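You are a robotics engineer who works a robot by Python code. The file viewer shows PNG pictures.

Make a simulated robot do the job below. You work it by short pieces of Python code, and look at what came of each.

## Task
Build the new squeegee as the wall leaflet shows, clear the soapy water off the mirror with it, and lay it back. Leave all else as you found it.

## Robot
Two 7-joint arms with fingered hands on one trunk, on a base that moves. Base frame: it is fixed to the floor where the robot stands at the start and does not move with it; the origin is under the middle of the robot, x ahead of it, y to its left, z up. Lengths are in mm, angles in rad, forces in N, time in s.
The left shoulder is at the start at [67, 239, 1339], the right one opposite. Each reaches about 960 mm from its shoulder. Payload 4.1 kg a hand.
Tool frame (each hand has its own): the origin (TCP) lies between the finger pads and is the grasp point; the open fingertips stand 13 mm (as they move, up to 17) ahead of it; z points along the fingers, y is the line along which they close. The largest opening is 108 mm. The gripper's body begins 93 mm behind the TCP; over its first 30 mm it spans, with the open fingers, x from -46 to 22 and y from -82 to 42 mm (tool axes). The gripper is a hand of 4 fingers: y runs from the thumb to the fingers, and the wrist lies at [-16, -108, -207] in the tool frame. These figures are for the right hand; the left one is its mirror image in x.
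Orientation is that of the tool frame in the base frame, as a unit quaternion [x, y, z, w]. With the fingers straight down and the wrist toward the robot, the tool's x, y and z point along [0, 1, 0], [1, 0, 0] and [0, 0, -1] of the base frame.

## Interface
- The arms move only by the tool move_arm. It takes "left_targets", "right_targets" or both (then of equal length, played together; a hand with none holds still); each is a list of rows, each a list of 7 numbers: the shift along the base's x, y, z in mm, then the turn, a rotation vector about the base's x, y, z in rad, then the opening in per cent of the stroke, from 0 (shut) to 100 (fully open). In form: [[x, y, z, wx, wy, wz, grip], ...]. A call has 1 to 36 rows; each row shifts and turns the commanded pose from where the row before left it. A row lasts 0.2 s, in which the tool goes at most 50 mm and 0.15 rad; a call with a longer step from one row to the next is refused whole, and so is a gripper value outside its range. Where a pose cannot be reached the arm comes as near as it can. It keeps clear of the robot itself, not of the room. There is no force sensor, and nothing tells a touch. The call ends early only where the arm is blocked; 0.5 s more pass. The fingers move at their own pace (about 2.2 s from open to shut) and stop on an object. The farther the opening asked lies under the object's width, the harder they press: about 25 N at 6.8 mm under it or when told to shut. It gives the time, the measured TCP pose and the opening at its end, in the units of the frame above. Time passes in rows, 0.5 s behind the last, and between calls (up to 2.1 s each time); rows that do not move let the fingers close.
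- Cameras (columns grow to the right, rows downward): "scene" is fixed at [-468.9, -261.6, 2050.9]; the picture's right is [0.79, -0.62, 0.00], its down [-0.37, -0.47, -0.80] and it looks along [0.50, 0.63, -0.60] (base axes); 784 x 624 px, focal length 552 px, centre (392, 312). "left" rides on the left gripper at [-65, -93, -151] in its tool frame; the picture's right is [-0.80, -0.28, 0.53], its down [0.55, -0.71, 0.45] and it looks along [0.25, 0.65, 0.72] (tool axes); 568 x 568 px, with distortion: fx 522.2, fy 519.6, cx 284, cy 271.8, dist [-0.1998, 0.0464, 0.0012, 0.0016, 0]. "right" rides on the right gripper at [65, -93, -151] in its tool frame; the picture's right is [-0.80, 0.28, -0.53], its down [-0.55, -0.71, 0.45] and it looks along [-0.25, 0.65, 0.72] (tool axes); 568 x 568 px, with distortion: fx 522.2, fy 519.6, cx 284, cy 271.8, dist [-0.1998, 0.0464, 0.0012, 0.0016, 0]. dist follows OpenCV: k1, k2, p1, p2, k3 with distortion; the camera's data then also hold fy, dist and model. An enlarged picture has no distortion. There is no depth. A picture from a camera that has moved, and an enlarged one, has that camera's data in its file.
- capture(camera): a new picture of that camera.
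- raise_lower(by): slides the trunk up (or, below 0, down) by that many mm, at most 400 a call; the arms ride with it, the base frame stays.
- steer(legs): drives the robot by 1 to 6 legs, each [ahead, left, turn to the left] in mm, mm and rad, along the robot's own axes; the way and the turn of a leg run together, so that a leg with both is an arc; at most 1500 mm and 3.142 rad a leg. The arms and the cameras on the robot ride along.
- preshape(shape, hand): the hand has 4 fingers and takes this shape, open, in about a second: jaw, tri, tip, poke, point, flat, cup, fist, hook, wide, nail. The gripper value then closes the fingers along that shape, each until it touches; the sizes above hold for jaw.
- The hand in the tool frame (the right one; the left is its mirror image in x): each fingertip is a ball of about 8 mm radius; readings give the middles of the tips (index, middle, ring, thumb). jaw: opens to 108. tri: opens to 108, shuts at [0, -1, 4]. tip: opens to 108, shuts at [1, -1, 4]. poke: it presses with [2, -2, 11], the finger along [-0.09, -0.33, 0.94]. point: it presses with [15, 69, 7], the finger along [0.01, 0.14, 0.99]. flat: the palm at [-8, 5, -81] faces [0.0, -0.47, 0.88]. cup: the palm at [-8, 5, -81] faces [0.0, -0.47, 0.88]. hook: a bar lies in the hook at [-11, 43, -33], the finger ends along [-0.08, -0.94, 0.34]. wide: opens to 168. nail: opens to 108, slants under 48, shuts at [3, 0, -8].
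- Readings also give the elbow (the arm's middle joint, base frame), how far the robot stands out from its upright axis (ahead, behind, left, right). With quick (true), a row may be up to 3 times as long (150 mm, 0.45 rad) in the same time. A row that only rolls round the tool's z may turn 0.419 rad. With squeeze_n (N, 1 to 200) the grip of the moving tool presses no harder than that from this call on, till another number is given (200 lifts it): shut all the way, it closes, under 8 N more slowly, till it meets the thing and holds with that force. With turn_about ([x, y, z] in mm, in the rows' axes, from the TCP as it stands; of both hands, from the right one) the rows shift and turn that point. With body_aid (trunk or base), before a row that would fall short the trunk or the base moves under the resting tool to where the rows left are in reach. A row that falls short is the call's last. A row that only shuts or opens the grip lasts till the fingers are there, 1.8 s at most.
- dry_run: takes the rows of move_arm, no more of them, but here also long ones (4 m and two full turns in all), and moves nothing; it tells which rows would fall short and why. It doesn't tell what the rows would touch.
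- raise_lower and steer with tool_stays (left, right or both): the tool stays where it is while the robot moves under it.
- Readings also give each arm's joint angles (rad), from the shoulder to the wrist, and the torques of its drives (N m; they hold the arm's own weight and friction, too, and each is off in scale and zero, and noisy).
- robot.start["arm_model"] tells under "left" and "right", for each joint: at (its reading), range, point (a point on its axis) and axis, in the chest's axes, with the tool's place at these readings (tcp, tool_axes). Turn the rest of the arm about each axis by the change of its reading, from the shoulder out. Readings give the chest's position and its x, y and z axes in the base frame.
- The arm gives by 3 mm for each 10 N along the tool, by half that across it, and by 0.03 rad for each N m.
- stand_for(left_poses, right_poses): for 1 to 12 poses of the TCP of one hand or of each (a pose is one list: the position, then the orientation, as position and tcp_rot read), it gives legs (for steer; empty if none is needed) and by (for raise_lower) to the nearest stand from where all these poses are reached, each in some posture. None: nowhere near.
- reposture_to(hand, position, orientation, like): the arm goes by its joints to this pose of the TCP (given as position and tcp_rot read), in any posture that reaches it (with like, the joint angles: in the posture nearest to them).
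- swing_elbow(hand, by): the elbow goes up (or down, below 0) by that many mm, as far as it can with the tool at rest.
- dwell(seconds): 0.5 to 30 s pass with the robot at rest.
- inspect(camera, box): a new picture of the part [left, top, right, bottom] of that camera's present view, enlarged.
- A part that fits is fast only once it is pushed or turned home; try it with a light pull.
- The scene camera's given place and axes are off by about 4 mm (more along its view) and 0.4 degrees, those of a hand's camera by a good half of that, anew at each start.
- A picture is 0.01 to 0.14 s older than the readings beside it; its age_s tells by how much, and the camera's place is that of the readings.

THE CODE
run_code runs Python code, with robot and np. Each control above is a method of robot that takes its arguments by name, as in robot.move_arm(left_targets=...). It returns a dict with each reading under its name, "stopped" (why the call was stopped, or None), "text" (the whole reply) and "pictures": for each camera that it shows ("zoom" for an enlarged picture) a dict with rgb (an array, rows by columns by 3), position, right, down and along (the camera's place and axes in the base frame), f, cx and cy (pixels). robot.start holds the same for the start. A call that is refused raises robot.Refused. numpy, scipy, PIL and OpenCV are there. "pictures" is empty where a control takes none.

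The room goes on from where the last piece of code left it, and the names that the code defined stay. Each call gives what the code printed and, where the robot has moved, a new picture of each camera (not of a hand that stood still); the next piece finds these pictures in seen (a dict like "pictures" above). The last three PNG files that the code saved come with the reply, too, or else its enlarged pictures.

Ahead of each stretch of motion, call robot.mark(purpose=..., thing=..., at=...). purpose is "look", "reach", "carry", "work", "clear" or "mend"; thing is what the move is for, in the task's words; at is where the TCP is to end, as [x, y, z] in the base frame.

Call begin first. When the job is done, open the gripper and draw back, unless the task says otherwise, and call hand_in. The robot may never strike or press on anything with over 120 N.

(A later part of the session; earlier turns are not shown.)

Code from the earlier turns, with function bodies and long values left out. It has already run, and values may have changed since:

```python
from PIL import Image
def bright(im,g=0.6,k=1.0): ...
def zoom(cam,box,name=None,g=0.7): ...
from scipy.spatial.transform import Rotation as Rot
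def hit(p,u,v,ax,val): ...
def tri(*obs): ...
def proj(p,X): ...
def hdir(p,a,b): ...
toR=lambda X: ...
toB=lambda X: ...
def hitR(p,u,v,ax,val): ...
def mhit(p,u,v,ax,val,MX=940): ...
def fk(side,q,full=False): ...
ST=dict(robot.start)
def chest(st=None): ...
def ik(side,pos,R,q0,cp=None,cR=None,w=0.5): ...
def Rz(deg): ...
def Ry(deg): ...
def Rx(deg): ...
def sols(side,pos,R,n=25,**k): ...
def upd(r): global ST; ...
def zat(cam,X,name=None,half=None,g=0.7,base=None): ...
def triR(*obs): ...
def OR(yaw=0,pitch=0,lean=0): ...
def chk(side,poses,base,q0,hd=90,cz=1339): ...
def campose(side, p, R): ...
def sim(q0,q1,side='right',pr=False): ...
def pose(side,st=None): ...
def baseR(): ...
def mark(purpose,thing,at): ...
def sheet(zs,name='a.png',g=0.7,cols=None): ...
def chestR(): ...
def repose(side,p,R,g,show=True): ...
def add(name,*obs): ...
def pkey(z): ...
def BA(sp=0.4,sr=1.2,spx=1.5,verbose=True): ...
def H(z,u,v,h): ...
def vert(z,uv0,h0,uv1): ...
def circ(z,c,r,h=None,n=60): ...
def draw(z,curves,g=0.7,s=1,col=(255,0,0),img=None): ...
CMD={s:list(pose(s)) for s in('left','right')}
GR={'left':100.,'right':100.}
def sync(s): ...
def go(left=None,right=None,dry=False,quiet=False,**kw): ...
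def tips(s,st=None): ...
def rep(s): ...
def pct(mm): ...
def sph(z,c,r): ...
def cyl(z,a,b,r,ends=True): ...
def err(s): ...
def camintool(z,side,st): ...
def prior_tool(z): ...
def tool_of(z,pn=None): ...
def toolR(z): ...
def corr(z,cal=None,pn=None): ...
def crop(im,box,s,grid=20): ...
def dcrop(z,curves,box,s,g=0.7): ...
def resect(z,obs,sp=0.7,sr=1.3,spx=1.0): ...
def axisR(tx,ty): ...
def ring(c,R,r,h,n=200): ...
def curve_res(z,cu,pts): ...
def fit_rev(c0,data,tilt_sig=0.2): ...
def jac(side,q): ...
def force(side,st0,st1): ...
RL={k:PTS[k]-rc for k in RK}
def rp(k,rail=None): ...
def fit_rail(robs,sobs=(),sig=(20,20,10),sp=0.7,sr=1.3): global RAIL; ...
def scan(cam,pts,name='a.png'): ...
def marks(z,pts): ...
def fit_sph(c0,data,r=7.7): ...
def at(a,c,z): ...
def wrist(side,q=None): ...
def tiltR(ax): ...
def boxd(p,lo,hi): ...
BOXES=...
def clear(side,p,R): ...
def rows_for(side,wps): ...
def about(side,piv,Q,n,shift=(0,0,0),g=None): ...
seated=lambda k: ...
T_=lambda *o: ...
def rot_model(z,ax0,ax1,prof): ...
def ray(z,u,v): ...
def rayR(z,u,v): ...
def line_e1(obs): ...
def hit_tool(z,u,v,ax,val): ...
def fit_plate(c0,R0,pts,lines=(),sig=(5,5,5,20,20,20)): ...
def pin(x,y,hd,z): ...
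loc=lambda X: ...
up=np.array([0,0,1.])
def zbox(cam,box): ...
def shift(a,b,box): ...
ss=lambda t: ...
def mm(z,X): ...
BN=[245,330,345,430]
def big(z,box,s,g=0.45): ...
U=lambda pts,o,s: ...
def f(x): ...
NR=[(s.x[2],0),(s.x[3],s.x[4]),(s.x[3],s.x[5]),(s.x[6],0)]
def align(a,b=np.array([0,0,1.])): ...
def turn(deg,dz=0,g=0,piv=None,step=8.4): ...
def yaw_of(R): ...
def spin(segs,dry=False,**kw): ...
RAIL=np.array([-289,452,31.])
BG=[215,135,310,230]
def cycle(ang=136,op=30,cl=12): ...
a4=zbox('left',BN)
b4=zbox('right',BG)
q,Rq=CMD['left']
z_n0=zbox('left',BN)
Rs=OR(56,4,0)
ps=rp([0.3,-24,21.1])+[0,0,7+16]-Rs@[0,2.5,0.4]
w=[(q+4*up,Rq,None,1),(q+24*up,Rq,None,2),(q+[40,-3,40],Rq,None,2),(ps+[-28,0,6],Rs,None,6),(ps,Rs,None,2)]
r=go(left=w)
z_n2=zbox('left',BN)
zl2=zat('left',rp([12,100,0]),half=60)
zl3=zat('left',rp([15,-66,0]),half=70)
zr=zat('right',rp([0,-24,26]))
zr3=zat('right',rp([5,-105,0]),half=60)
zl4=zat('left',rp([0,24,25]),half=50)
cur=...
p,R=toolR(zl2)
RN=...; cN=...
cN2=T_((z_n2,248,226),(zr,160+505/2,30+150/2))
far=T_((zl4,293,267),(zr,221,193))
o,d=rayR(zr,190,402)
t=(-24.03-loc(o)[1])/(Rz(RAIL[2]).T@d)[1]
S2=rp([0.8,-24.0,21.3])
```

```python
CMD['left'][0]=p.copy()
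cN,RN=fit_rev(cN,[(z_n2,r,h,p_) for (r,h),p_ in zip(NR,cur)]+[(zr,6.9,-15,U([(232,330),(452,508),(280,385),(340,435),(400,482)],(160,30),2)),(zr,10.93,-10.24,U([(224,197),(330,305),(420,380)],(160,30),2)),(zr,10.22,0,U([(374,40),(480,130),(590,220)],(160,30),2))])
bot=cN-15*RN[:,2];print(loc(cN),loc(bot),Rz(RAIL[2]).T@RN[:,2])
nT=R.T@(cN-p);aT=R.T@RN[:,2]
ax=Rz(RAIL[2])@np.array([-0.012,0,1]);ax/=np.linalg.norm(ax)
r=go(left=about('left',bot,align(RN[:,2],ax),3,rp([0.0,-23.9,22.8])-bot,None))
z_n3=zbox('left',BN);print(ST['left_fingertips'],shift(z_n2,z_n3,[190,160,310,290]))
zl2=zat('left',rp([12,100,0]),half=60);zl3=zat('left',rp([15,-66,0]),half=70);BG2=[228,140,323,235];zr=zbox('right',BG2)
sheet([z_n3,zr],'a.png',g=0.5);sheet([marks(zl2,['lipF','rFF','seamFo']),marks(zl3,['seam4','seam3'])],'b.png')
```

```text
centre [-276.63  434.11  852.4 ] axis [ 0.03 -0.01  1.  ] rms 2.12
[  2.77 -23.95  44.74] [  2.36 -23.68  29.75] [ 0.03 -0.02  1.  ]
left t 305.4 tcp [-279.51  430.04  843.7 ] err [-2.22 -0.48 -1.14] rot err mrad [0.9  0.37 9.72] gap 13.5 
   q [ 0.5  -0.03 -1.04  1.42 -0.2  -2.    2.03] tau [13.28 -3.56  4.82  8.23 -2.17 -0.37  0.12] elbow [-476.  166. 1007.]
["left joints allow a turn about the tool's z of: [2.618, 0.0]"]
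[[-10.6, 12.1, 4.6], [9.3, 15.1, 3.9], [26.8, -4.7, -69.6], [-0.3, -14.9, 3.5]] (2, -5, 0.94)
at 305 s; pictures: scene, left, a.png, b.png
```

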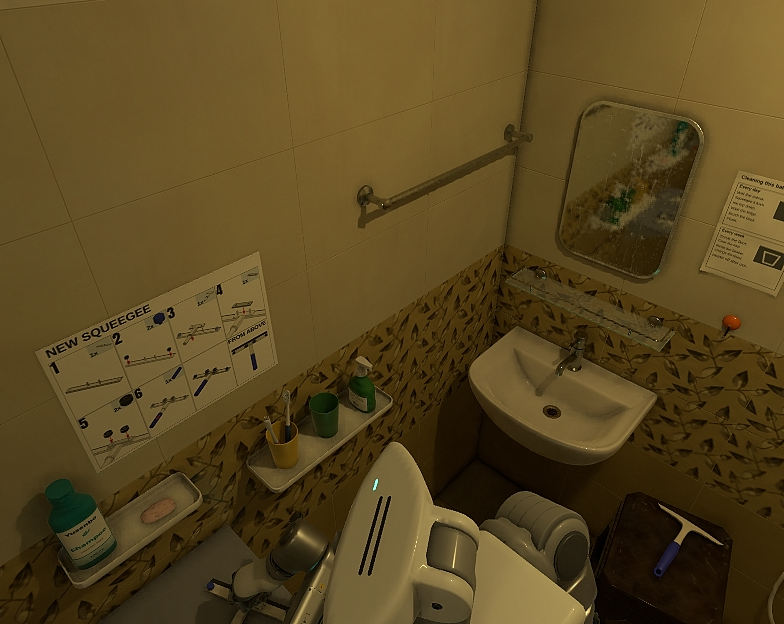

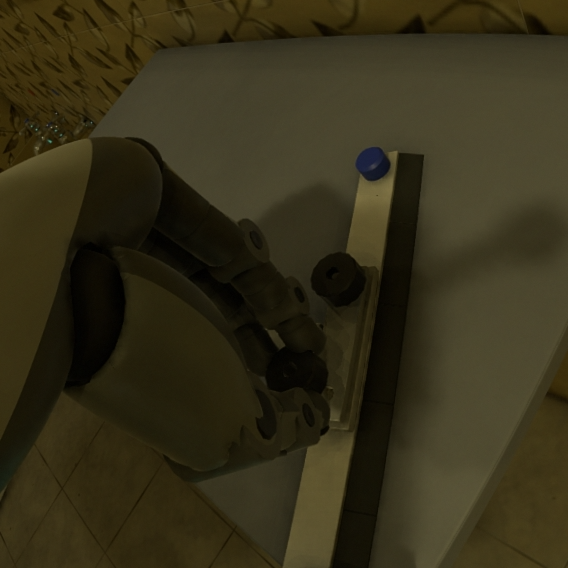

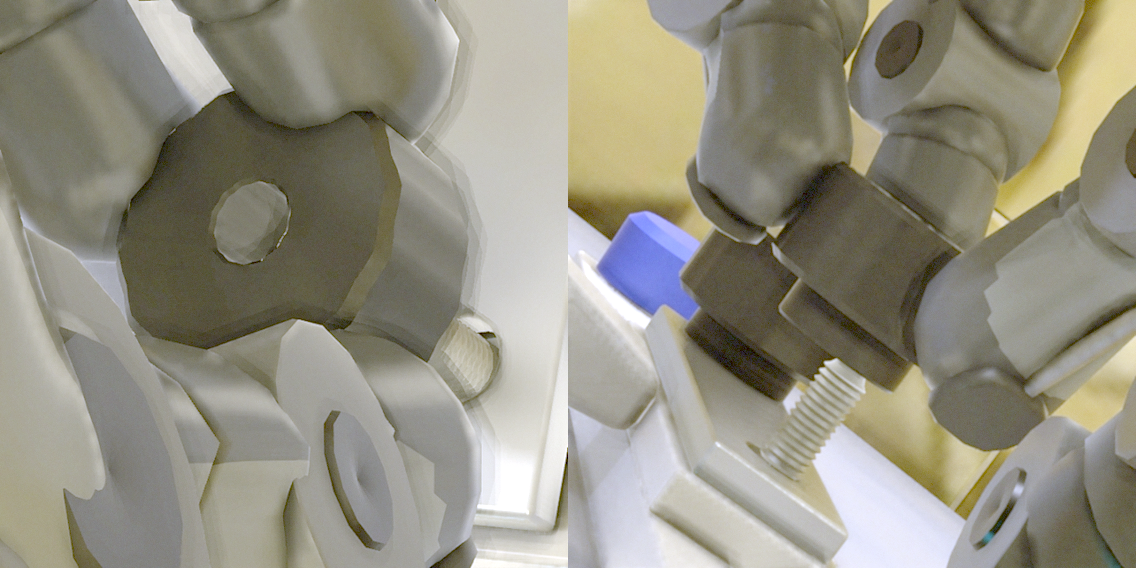

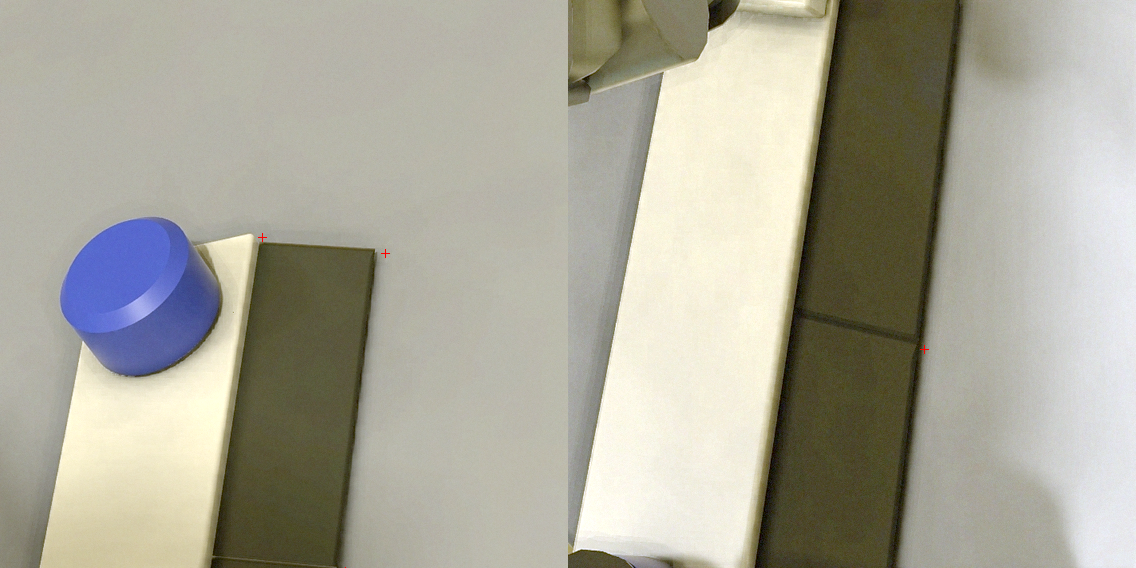

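```python
fit_rail([(zl2,'rFF',252,234),(zl2,'lipF',374,249),(zl2,'seamFo',337,566),(zl3,'seam4',349,341)],sig=(0.05,0.05,0.02),sp=1.2)
resect(zr,[(zr,rp([0.34,-24.03,9.57]),212,462)],sp=1.5)
p,R=toolR(zl2);cN=p+R@nT;a=R@aT;print('top',loc(cN),'bottom',loc(cN-15*a),Rz(RAIL[2]).T@a)
cN2,e=T_((z_n3,250,221),(zr,333,209));print(loc(cN2),e)
o,d=rayR(zr,267.5,349.5);t=(-24.03-loc(o)[1])/(Rz(RAIL[2]).T@d)[1];print('bottom from right',loc(o+t*d))
RN=align(np.array([0,0,1.]),a)
sheet([draw(z,[ring(cN,RN,r,h) for r,h in NR+[(6.9,-15)]]+[ring(rp([0.2,-24,9.3]),np.eye(3),3,0),ring(rp([0,-24,21.5]),np.eye(3),1.8,0)]) for z in (z_n3,zr)],'a.png')
```

```text
left [ 1.07  0.02 -0.18 -0.38 -0.26 -1.62]
RAIL [-288.81  454.92   23.76] res [ 0.6  0.1  0.9  0.1 -2.  -0.2 -0.1  0.1]
resect [-0.95 -0.4  -0.49 -0.03 -0.05  0.1 ] res px [-0. -0.] tool [-220.88  320.72  790.72]
top [ -1.66 -23.53  36.64] bottom [ -1.51 -23.5   21.64] [-0.01 -0.    1.  ]
[ -3.65 -22.3   35.31] [1.03 1.03]
bottom from right [ -1.86 -24.03  21.57]
at 305 s; pictures: a.png
```

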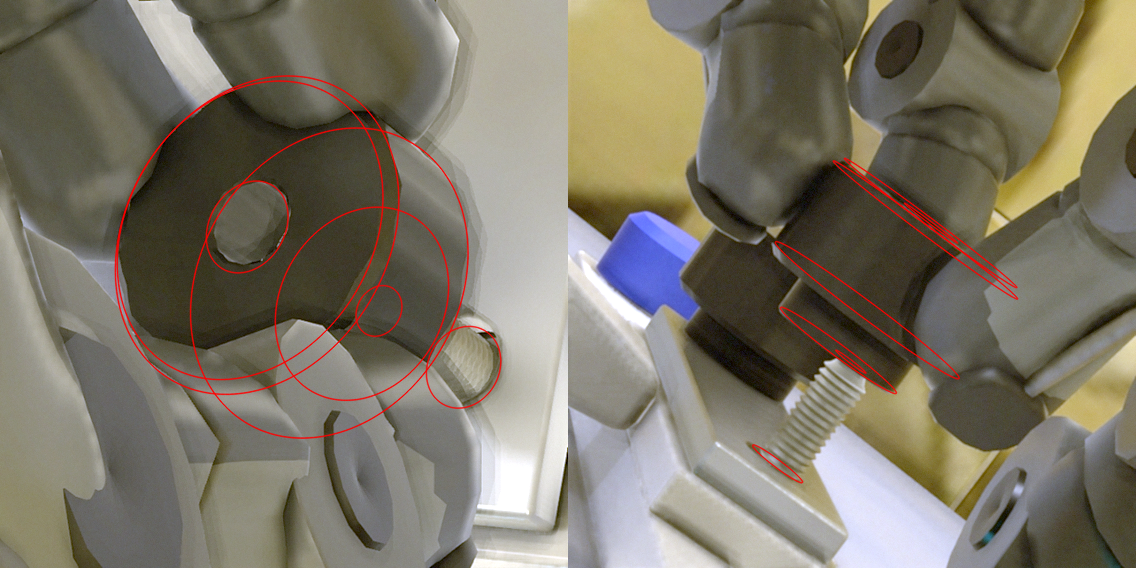

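```python
q,Rq=CMD['left'];Lr=Rz(RAIL[2]);d=Lr@[1.8,-0.5,0];st0=dict(ST)
r=go(left=[(q+d+0.6*up,Rq,None,1),(q+d+0.4*up,Rq,None,1),(q+d-3*up,Rq,None,2)])
z_n4=zbox('left',BN);print(ST['left_fingertips'],shift(z_n3,z_n4,[190,160,310,290]),force('left',st0,ST))
zr=zbox('right',BG2)
sheet([z_n4,zr],'a.png',g=0.5)
```

```text
left t 306.7 tcp [-277.21  428.48  842.  ] err [-1.77 -2.3   0.16] rot err mrad [0.09 2.2  9.76] gap 12.6 
   q [ 0.5  -0.04 -1.04  1.41 -0.21 -1.99  2.03] tau [12.45 -4.04  4.28  7.26 -2.12 -0.24  0.2 ] elbow [-474.  162. 1010.]
["left joints allow a turn about the tool's z of: [2.618, 0.0]"]
[[-9.7, 12.5, 4.8], [9.3, 15.1, 3.9], [26.6, -6.2, -65.2], [-0.3, -16.0, 3.2]] (4, 3, 0.92) [-0.24 -0.75  1.24]
at 307 s; pictures: scene, a.png
```

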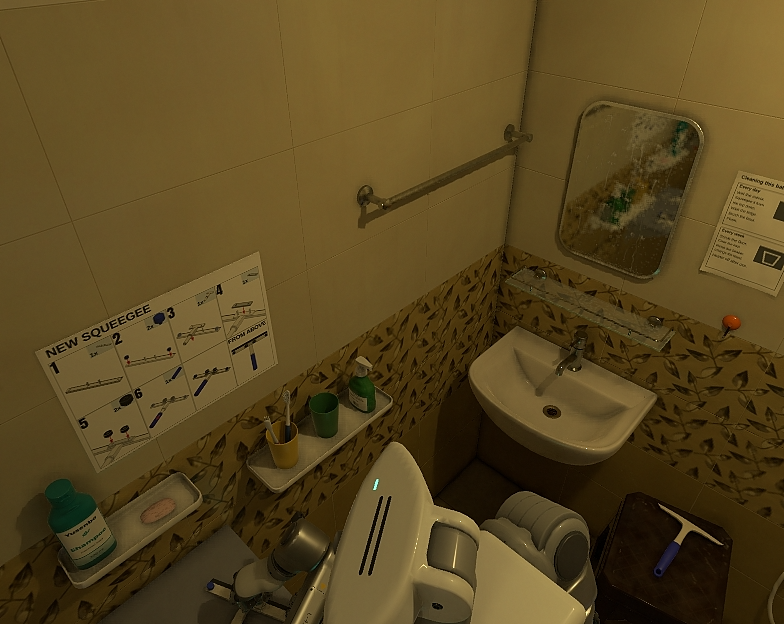

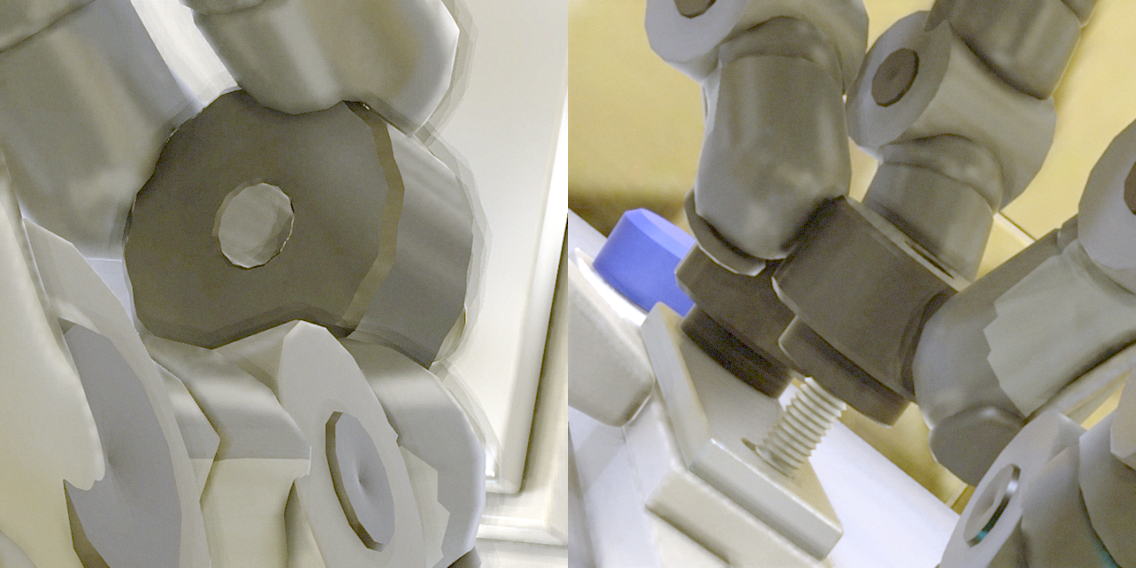

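```python
q,Rq=CMD['left'];st0=dict(ST)
r=go(left=[(q-6.5*up,Rq,None,4)]);print(force('left',st0,ST))
zr0=zbox('right',BG2)
NT=np.array([0.0,1.0,3.5])
mark('work','thumb nut',CMD['left'][0])
y0=yaw_of(CMD['left'][1]);print(y0)
r=go(left=turn(-72-y0,g=None,step=8.4))
z_n5=zbox('left',BN);zr1=zbox('right',BG2);print(ST['left_fingertips'],ST['right_fingertips'][0])
sheet([z_n5,zr0,zr1],'a.png',g=0.5)
```

```text
left t 308.0 tcp [-277.16  430.19  835.  ] err [-1.72 -0.59 -0.34] rot err mrad [0.09 2.2  9.76] gap 13.5 
   q [ 0.5  -0.04 -1.04  1.4  -0.21 -1.98  2.04] tau [13.16 -3.4   4.1   7.75 -2.22 -0.39  0.2 ] elbow [-478.  167. 1009.]
["left joints allow a turn about the tool's z of: [2.793, 0.0]"]
[ 0.48  0.21 -0.85]
56.057854177725716
left t 311.7 tcp [-280.88  430.34  834.9 ] err [-3.47 -0.86 -0.44] rot err mrad [ 4.54 -6.79  7.73] gap 12.6 
   q [ 1.03  0.66 -1.72  1.76  0.63 -0.41  0.57] tau [16.19  5.49  8.58  4.9  -0.95  1.5   0.18] elbow [-685.  310. 1195.]
["left joints allow a turn about the tool's z of: [5.411, -2.269]"]
[[-9.0, 12.9, 5.3], [10.0, 13.8, 4.2], [26.6, -6.4, -69.2], [-0.3, -16.0, 3.2]] [8.6, 58.0, 3.9]
at 312 s; pictures: scene, left, a.png
```

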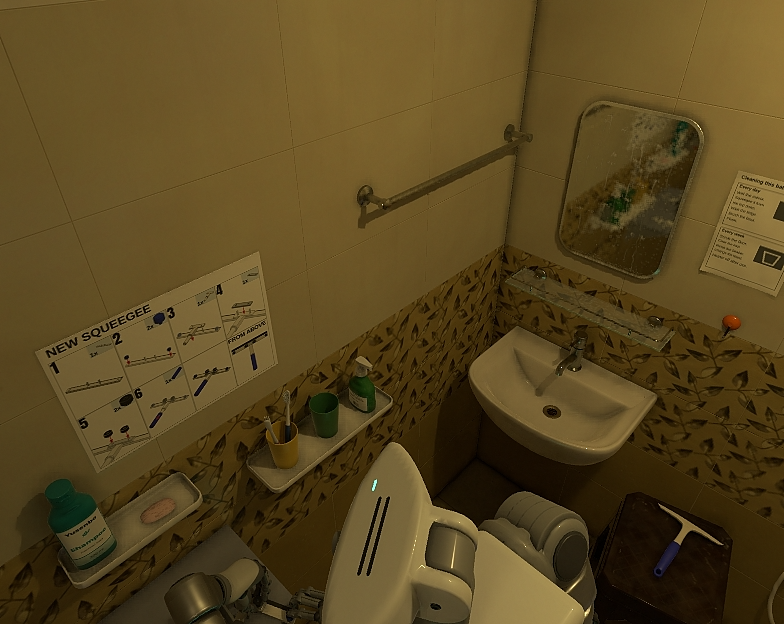

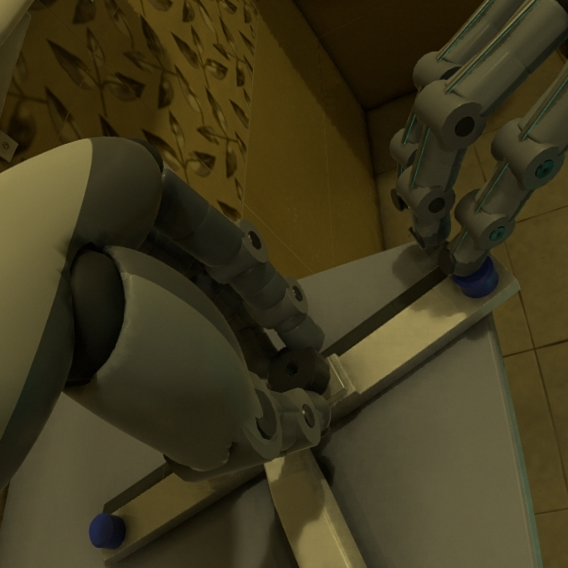

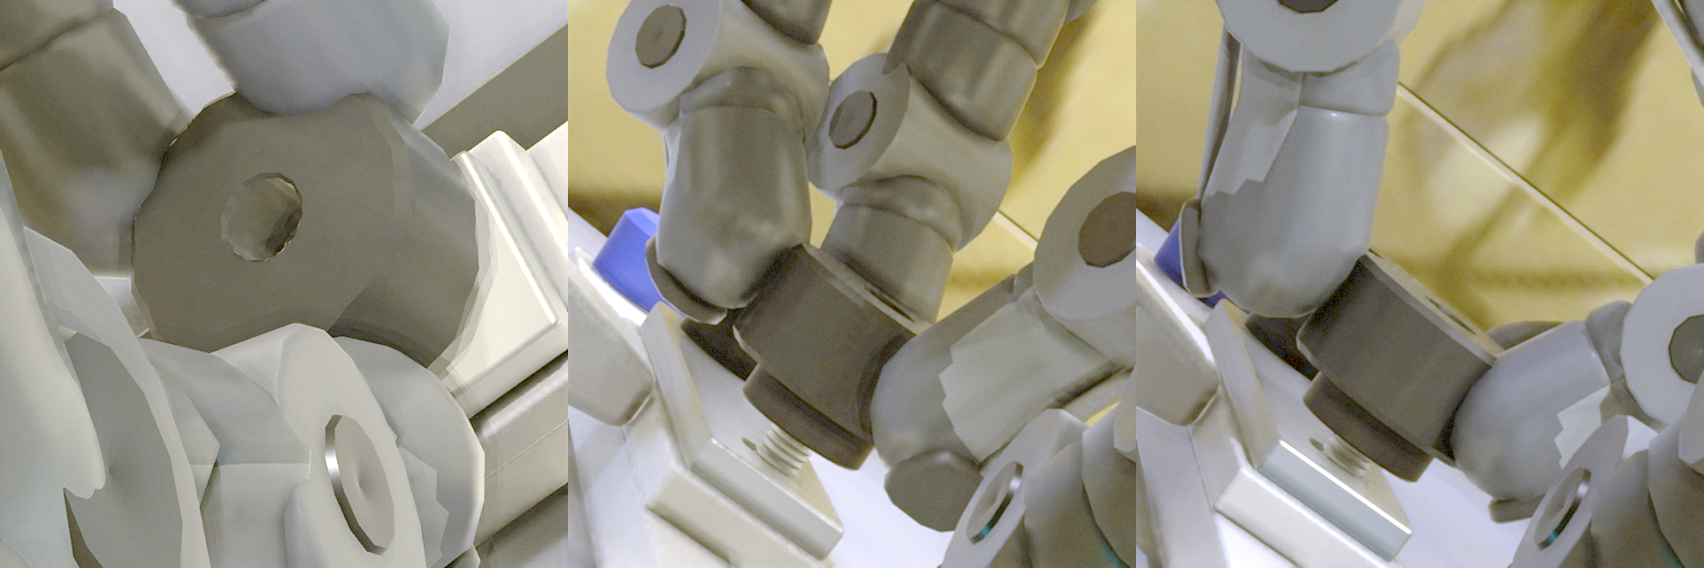

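```python
r=spin([('g',pct(29)),('to',OR(-58,0,0),2),('roll',114,0.3)])
z_o=zbox('left',BN);zr1=zbox('right',BG2);print(ST['left_fingertips'])
sheet([z_o,zr1],'a.png',g=0.5)
```

```text
left t 315.3 tcp [-276.95  430.26  835.6 ] err [-1.46 -0.65  0.23] rot err mrad [3.66 1.61 7.57] gap 29.8 
   q [ 0.53 -0.01 -1.06  1.41 -0.12 -1.99  2.06] tau [13.88 -3.    4.47  7.14 -2.38 -0.49  0.21] elbow [-481.  176. 1014.]
["left joints allow a turn about the tool's z of: [2.793, 0.0]"]
[[-9.2, 22.3, 4.1], [9.9, 21.8, 3.0], [26.9, -7.9, -59.8], [1.0, -23.0, 3.1]]
at 315 s; pictures: scene, left, a.png
```

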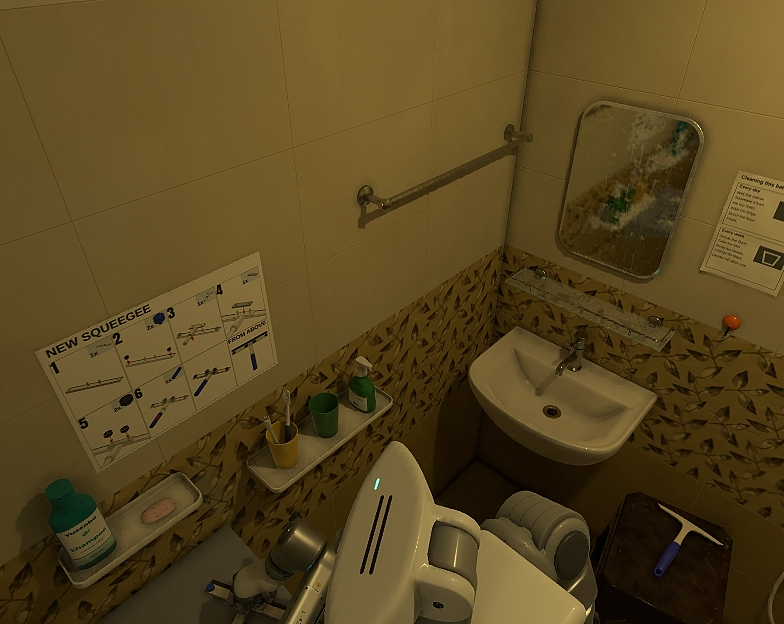

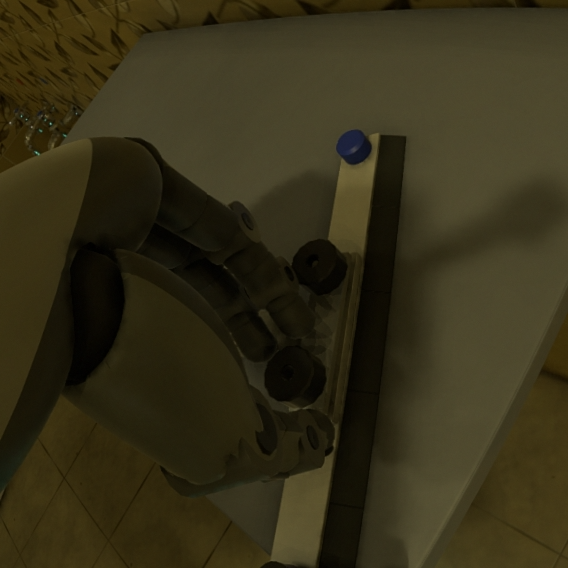

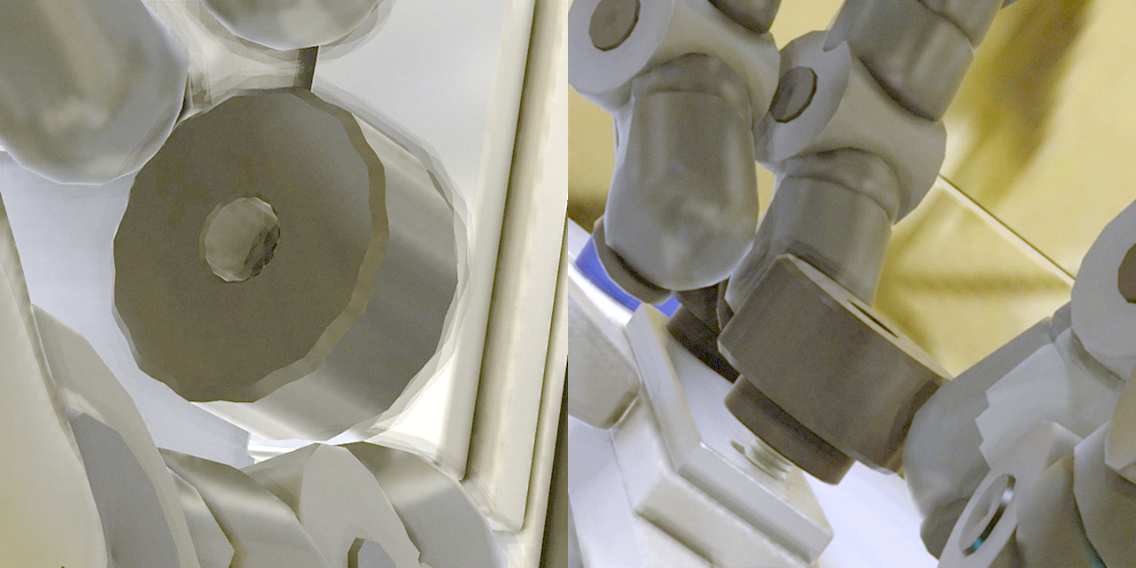

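```python
def spin(segs,dry=False,verbose=False,**kw):
    q,Rq=CMD['left'];piv=q+Rq@NT;g=GR['left'];rows=[];Q=Rq.copy()
    for s in segs:
        sh=np.zeros(3)
        if s[0]=='g': g=s[1];rows.append([0,0,0,0,0,0,g]);continue
        if s[0]=='to': w=Rot.from_matrix(s[1]@Q.T).as_rotvec();n=s[2]
        elif s[0]=='shift': w=-Q[:,2]*np.radians(s[2]);n=1;sh=np.array(s[1],float);g=s[3] if len(s)>3 else g
        else: w=-Q[:,2]*np.radians(s[1]);n=int(np.ceil(abs(np.radians(s[1]))/s[2]))
        for i in range(n):
            rows.append([*map(float,toB(sh)),*map(float,toB(w/n)),g]);Q=Rot.from_rotvec(w/n).as_matrix()@Q;piv=piv+sh
            c=clear('left',piv-Q@NT,Q);assert c[0]>12,c
    if dry: return rows
    r=upd(robot.move_arm(left_targets=rows,turn_about=[float(v) for v in toB(Rq@NT)],**kw))
    CMD['left']=[piv-Q@NT,Q];GR['left']=g
    p,R=pose('left');T=np.array(ST['left_fingertips'])
    print('t',ST['clock'],'err',(p-CMD['left'][0]).round(1),'lag mrad',round(Rot.from_matrix(R@Q.T).as_rotvec()[2]*1e3,1),'q6',ST['left_joint angles'][5],'tips',T[[0,1,3]].tolist(),'R',ST['right_fingertips'][0],ST['right_joint torques'][:3])
    extra=[l for l in r['text'].split('\n') if l.split(':')[0] not in robot.start and 'joints allow' not in l]
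    if extra: print(extra)
    return r
def good():
    T=np.array(ST['left_fingertips']);return abs(T[0,1]-T[1,1])<5 and abs(T[3,0])<4 and T[0,1]-T[3,1]>24
def cycle2(ang=134,dz=-0.35,cl=12):
    r=spin([('g',pct(29)),('shift',[0,0,dz],8),('roll',ang-8,0.32),('g',pct(cl)),('roll',-ang,0.22)])
    return good() and not r.get('stopped'),zbox('left',BN),zbox('right',BG2)
Rq=CMD['left'][1]
r=spin([('shift',Rq@[0.9,0,0]+[0,0,-0.6],0,pct(22)),('g',pct(12)),('roll',-134,0.22)])
outs=[(zbox('left',BN),zbox('right',BG2))]
ok=good()
for i in range(3):
    if not ok: print('off');break
    ok,a,b=cycle2();outs.append((a,b))
sheet([big(a,[100,70,500,420],1,0.6) for a,b in outs],'a.png');sheet([big(b,[110,330,330,550],2,0.55) for a,b in outs],'b.png')
```

```text
t 319.2 err [-2.8 -0.9 -0.7] lag mrad 4.8 q6 -0.377 tips [[-9.0, 14.9, 2.8], [10.8, 14.0, 2.9], [-0.6, -14.0, 2.0]] R [8.5, 57.9, 4.6] [-2.31, -0.68, -1.46]
t 325.9 err [-2.4 -0.9 -0.3] lag mrad 7.6 q6 -0.394 tips [[-9.8, 13.1, 4.7], [9.3, 13.9, 3.5], [0.0, -15.8, 2.8]] R [7.6, 56.8, 4.9] [-2.61, -0.6, -1.22]
t 332.8 err [-3.4 -1.1 -1.5] lag mrad 7.6 q6 -0.4 tips [[-9.8, 13.1, 4.7], [9.7, 13.0, 4.1], [0.5, -15.6, 2.1]] R [9.1, 57.1, 5.6] [-3.46, 0.03, -1.2]
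t 340.3 err [-2.3 -1.2  0.4] lag mrad 12.0 q6 -0.421 tips [[-9.7, 14.8, 2.8], [10.4, 14.8, 3.7], [0.3, -14.3, 2.3]] R [8.0, 57.3, 4.4] [-4.21, -0.28, -1.07]
at 340 s; pictures: scene, left, a.png, b.png
```

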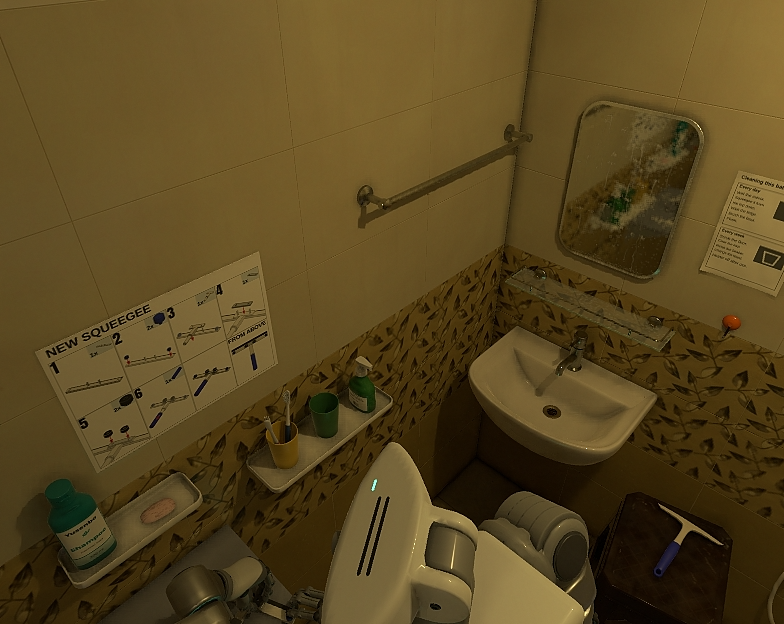

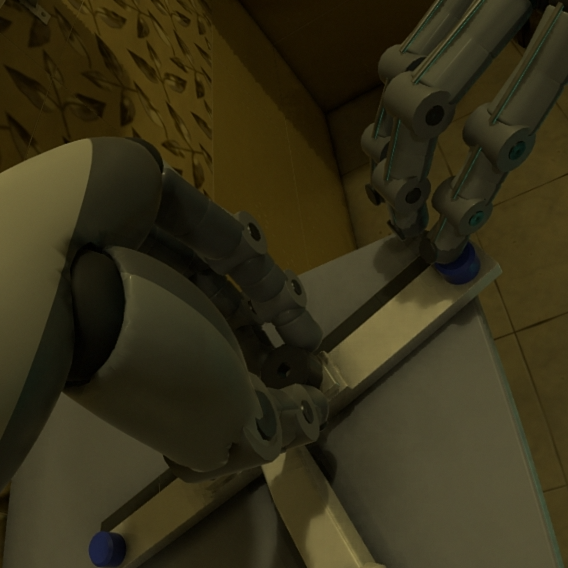

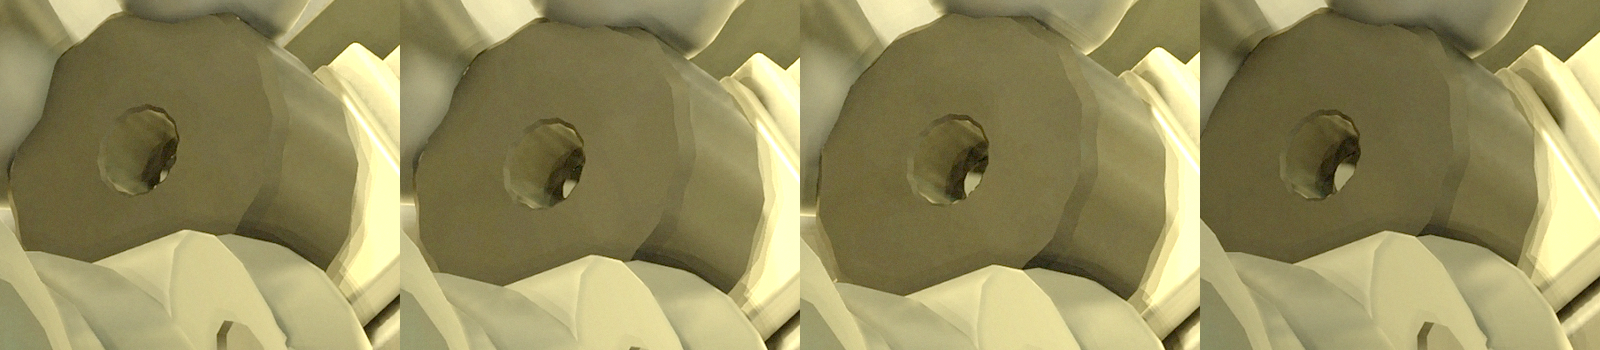

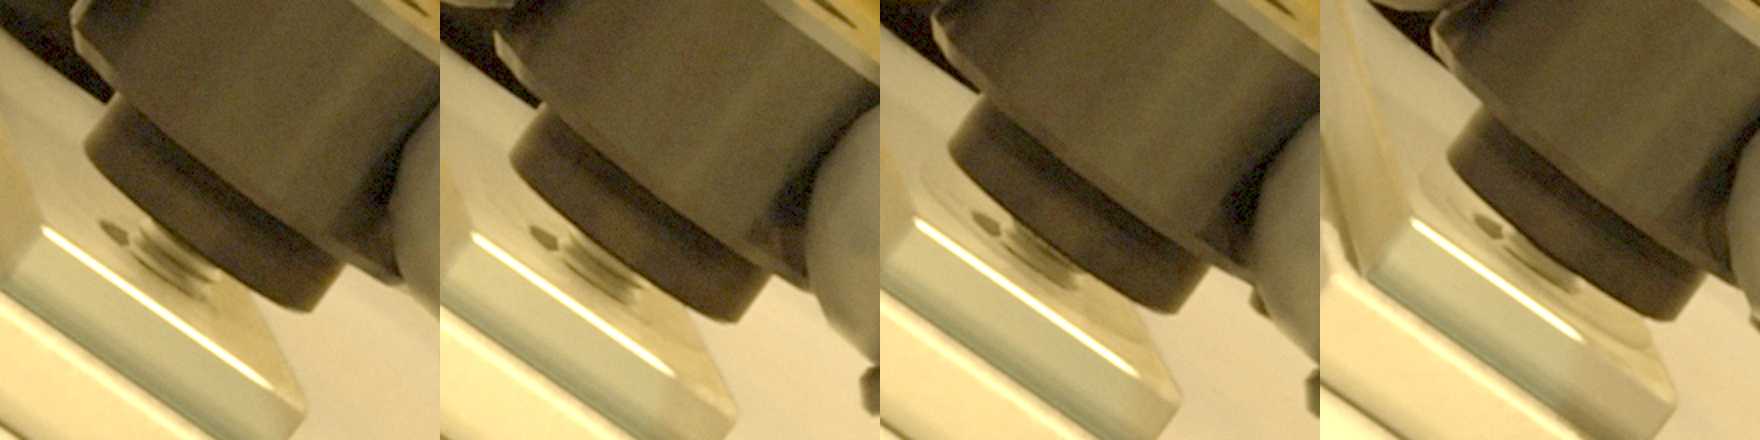

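```python
def cycle2(ang=134,sh=(0,0,-0.35),cl=12):
    r=spin([('g',pct(29)),('shift',sh,8),('roll',ang-8,0.32),('g',pct(cl)),('roll',-ang,0.22)])
    return good() and not r.get('stopped'),zbox('left',BN),zbox('right',BG2)
outs=[]
for i in range(3):
    ok,a,b=cycle2(sh=(0,0.5 if i==0 else 0,-0.35));outs.append((a,b))
    if not ok: print('off');break
sheet([big(a,[100,70,500,420],1,0.6) for a,b in outs],'a.png');sheet([big(b,[110,330,330,550],2,0.55) for a,b in outs],'b.png')
```

```text
t 346.8 err [-2.3 -1.2  0.3] lag mrad 6.5 q6 -0.412 tips [[-9.1, 14.9, 4.7], [9.5, 13.8, 2.6], [0.3, -13.9, 3.3]] R [8.9, 56.4, 4.7] [-2.78, -0.43, -1.28]
t 353.6 err [-2.5 -1.6  0.8] lag mrad 9.3 q6 -0.408 tips [[-10.5, 15.2, 3.6], [9.9, 12.0, 3.8], [0.0, -15.8, 1.5]] R [8.9, 56.4, 4.7] [-3.08, -0.55, -1.28]
t 360.3 err [-0.6 -2.2 -0.3] lag mrad 12.0 q6 -0.415 tips [[-10.7, 13.3, 4.5], [9.9, 14.4, 4.1], [0.2, -15.3, 4.1]] R [7.7, 57.5, 4.0] [-4.0, -0.03, -1.23]
at 360 s; pictures: scene, a.png, b.png
```

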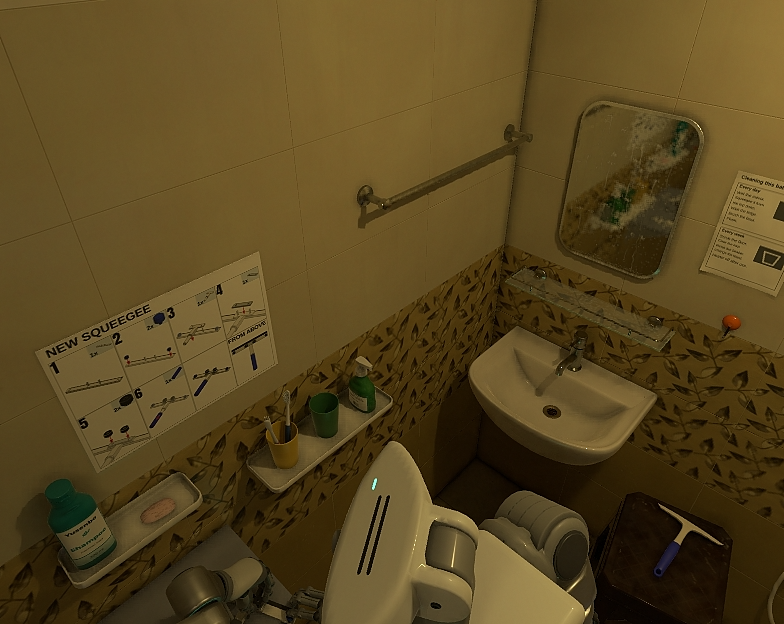

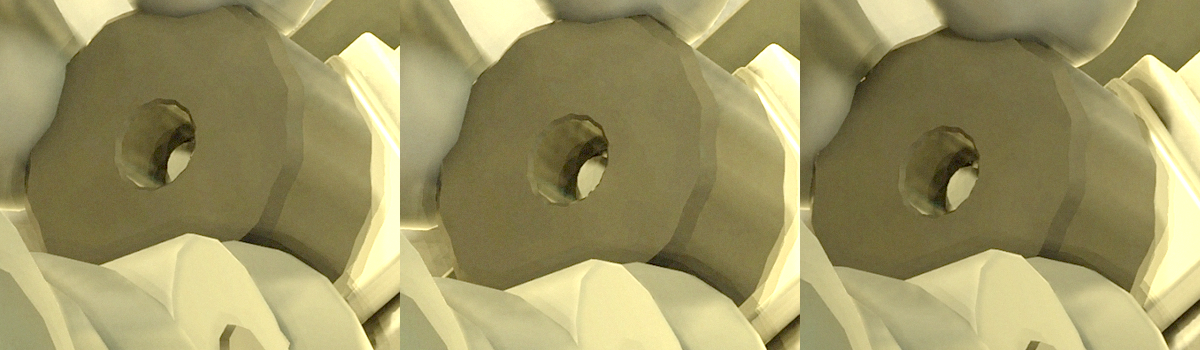

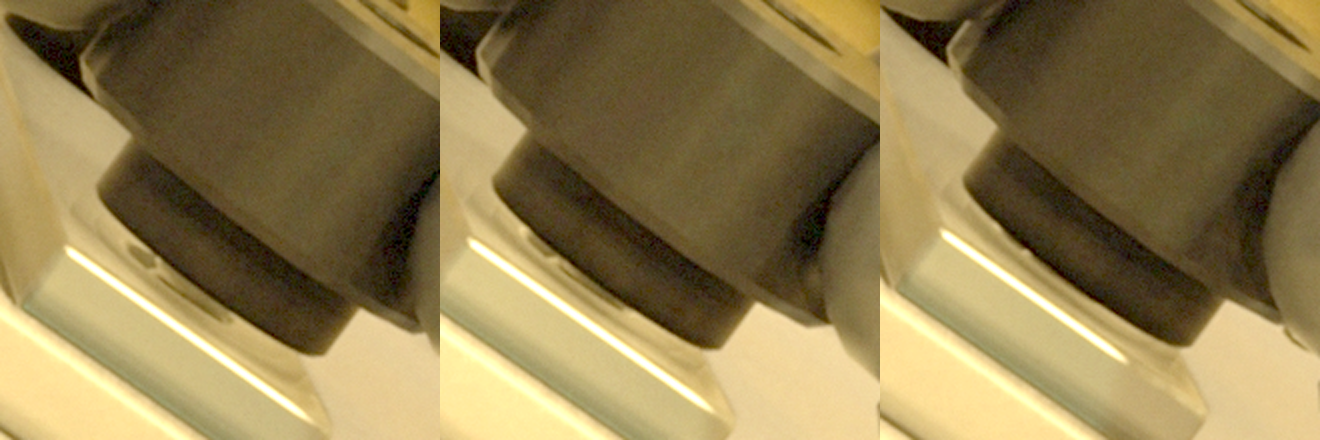

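```python
outs=[]
ok,a,b=cycle2(sh=(0,0,-0.3));outs.append((a,b))
assert ok
r=spin([('g',pct(29)),('shift',(0,0,-0.2),8),('roll',126,0.32),('g',pct(11)),('roll',-121,0.2)])
a3=zbox('left',BN);b3=zbox('right',BG2)
assert good()
r=spin([('roll',-13,0.12)])
a4=zbox('left',BN);b4=zbox('right',BG2)
sheet([big(a,[90,60,490,400],2,0.6) for a in (a3,a4)],'a.png');sheet([big(b,[110,330,330,550],2,0.55) for b in (outs[0][1],b3,b4)],'b.png')
```

```text
t 367.2 err [-1.2  0.3  0.4] lag mrad 12.0 q6 -0.4 tips [[-9.4, 13.3, 3.5], [9.2, 14.2, 3.5], [0.1, -15.0, 2.2]] R [7.7, 57.5, 4.0] [-3.34, -0.21, -1.25]
t 374.1 err [-0.2 -3.5  0. ] lag mrad 12.3 q6 -0.613 tips [[-8.2, 5.6, 2.2], [9.2, 18.6, 3.7], [-1.0, -10.5, 1.1]] R [9.8, 60.2, 3.6] [-4.74, 0.24, -0.87]
Traceback (most recent call last):
  File "code213", line 6, in <module>
    assert good()
           ~~~~^^
AssertionError
at 374 s; pictures: scene, left, 933_zoom.png, 935_zoom.png, 936_zoom.png
```

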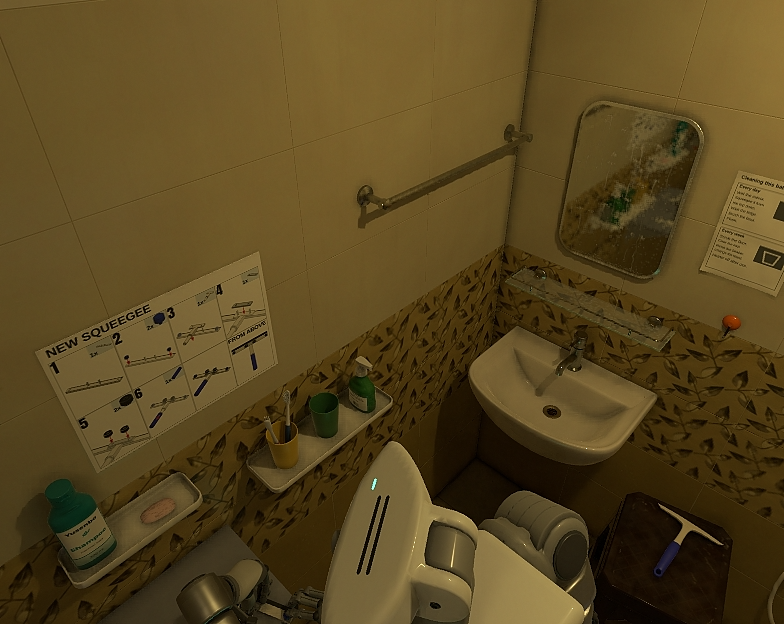

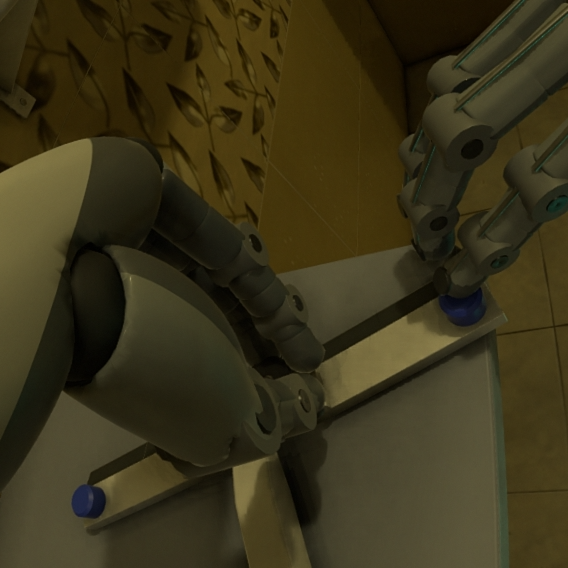

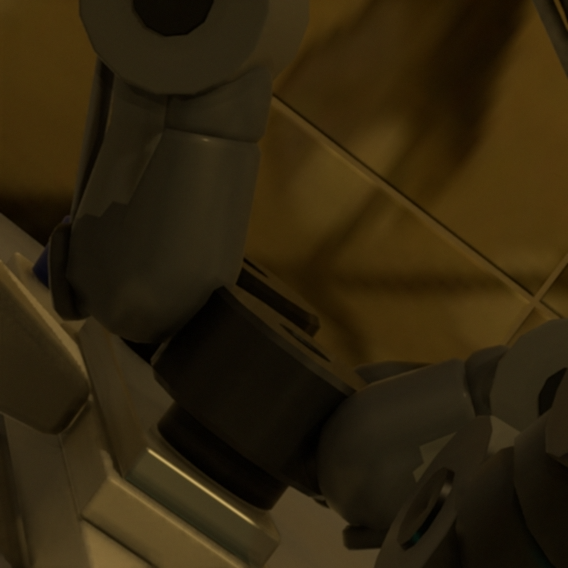

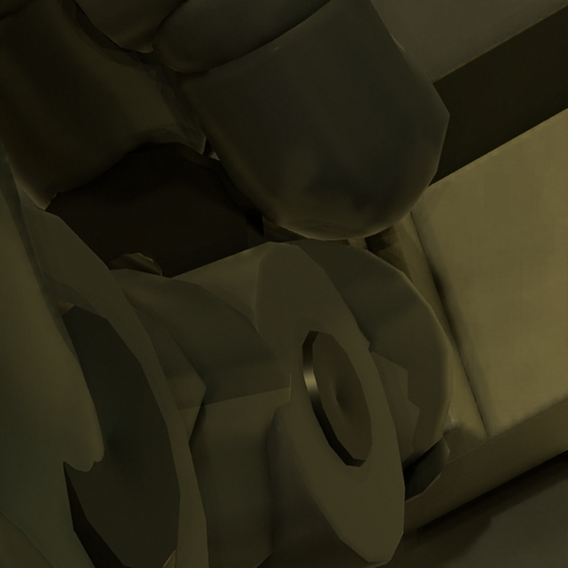

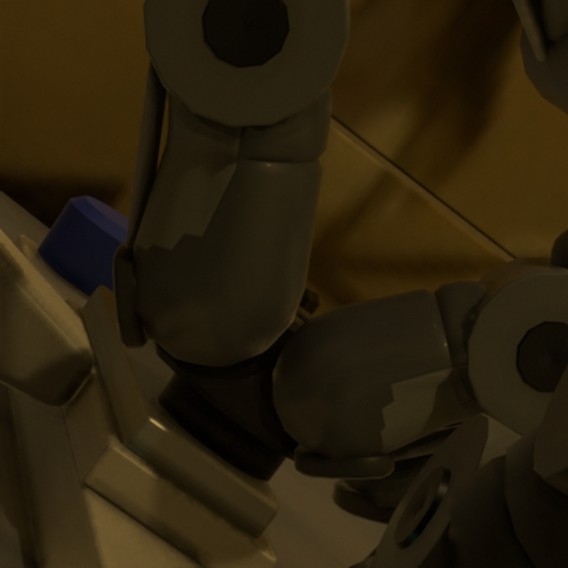

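```python
import inspect as _i
print(RL); print(BN,BG,BG2); print(BOXES)
a=robot.capture(camera='left')['pictures']['left'];b=robot.capture(camera='right')['pictures']['right'];c=robot.capture(camera='scene')['pictures']['scene']
from PIL import Image
Image.fromarray(np.hstack([bright(a['rgb'],0.7),bright(b['rgb'],0.7)])).save('a.png');Image.fromarray(c['rgb']).save('b.png')
z1=zbox('left',BN);z2=zbox('right',BG2);sheet([z1,z2],'c.png')
```

```text
{'hole1': array([ 0.2 , 98.99,  0.09]), 'hole2': array([ -0.2 , -98.99,  -0.09]), 'stud1': array([-0.06, 23.84, 21.12]), 'stud2': array([ -0.18, -24.03,  21.11]), 'rFB': array([ -9.49, 109.68,  -0.05]), 'rFF': array([ 10.03, 109.66,  -0.1 ]), 'lipF': array([ 22.11, 109.9 ,  -6.96]), 'seamFo': array([21.95, 66.18, -6.94]), 'lipN': array([  22.11, -109.9 ,   -6.96]), 'rNF': array([  10.03, -109.66,   -0.1 ]), 'rNB': array([  -9.49, -109.68,   -0.05]), 'seam2': array([22.  , 22.  , -6.95]), 'seam3': array([ 22.  , -22.  ,  -6.95]), 'seam4': array([ 22.  , -66.  ,  -6.95])}
[245, 330, 345, 430] [215, 135, 310, 230] [228, 140, 323, 235]
{'shelfA': ([-537, 568, 1035], [-265, 665, 1270]), 'shelfB': ([-127, 535, 940], [330, 665, 1170]), 'wall': ([-2000, 662, 0], [2000, 900, 2500]), 'table': ([-715, 363, 770], [-213, 665, 799.7])}
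at 374 s; pictures: a.png, b.png, c.png
```

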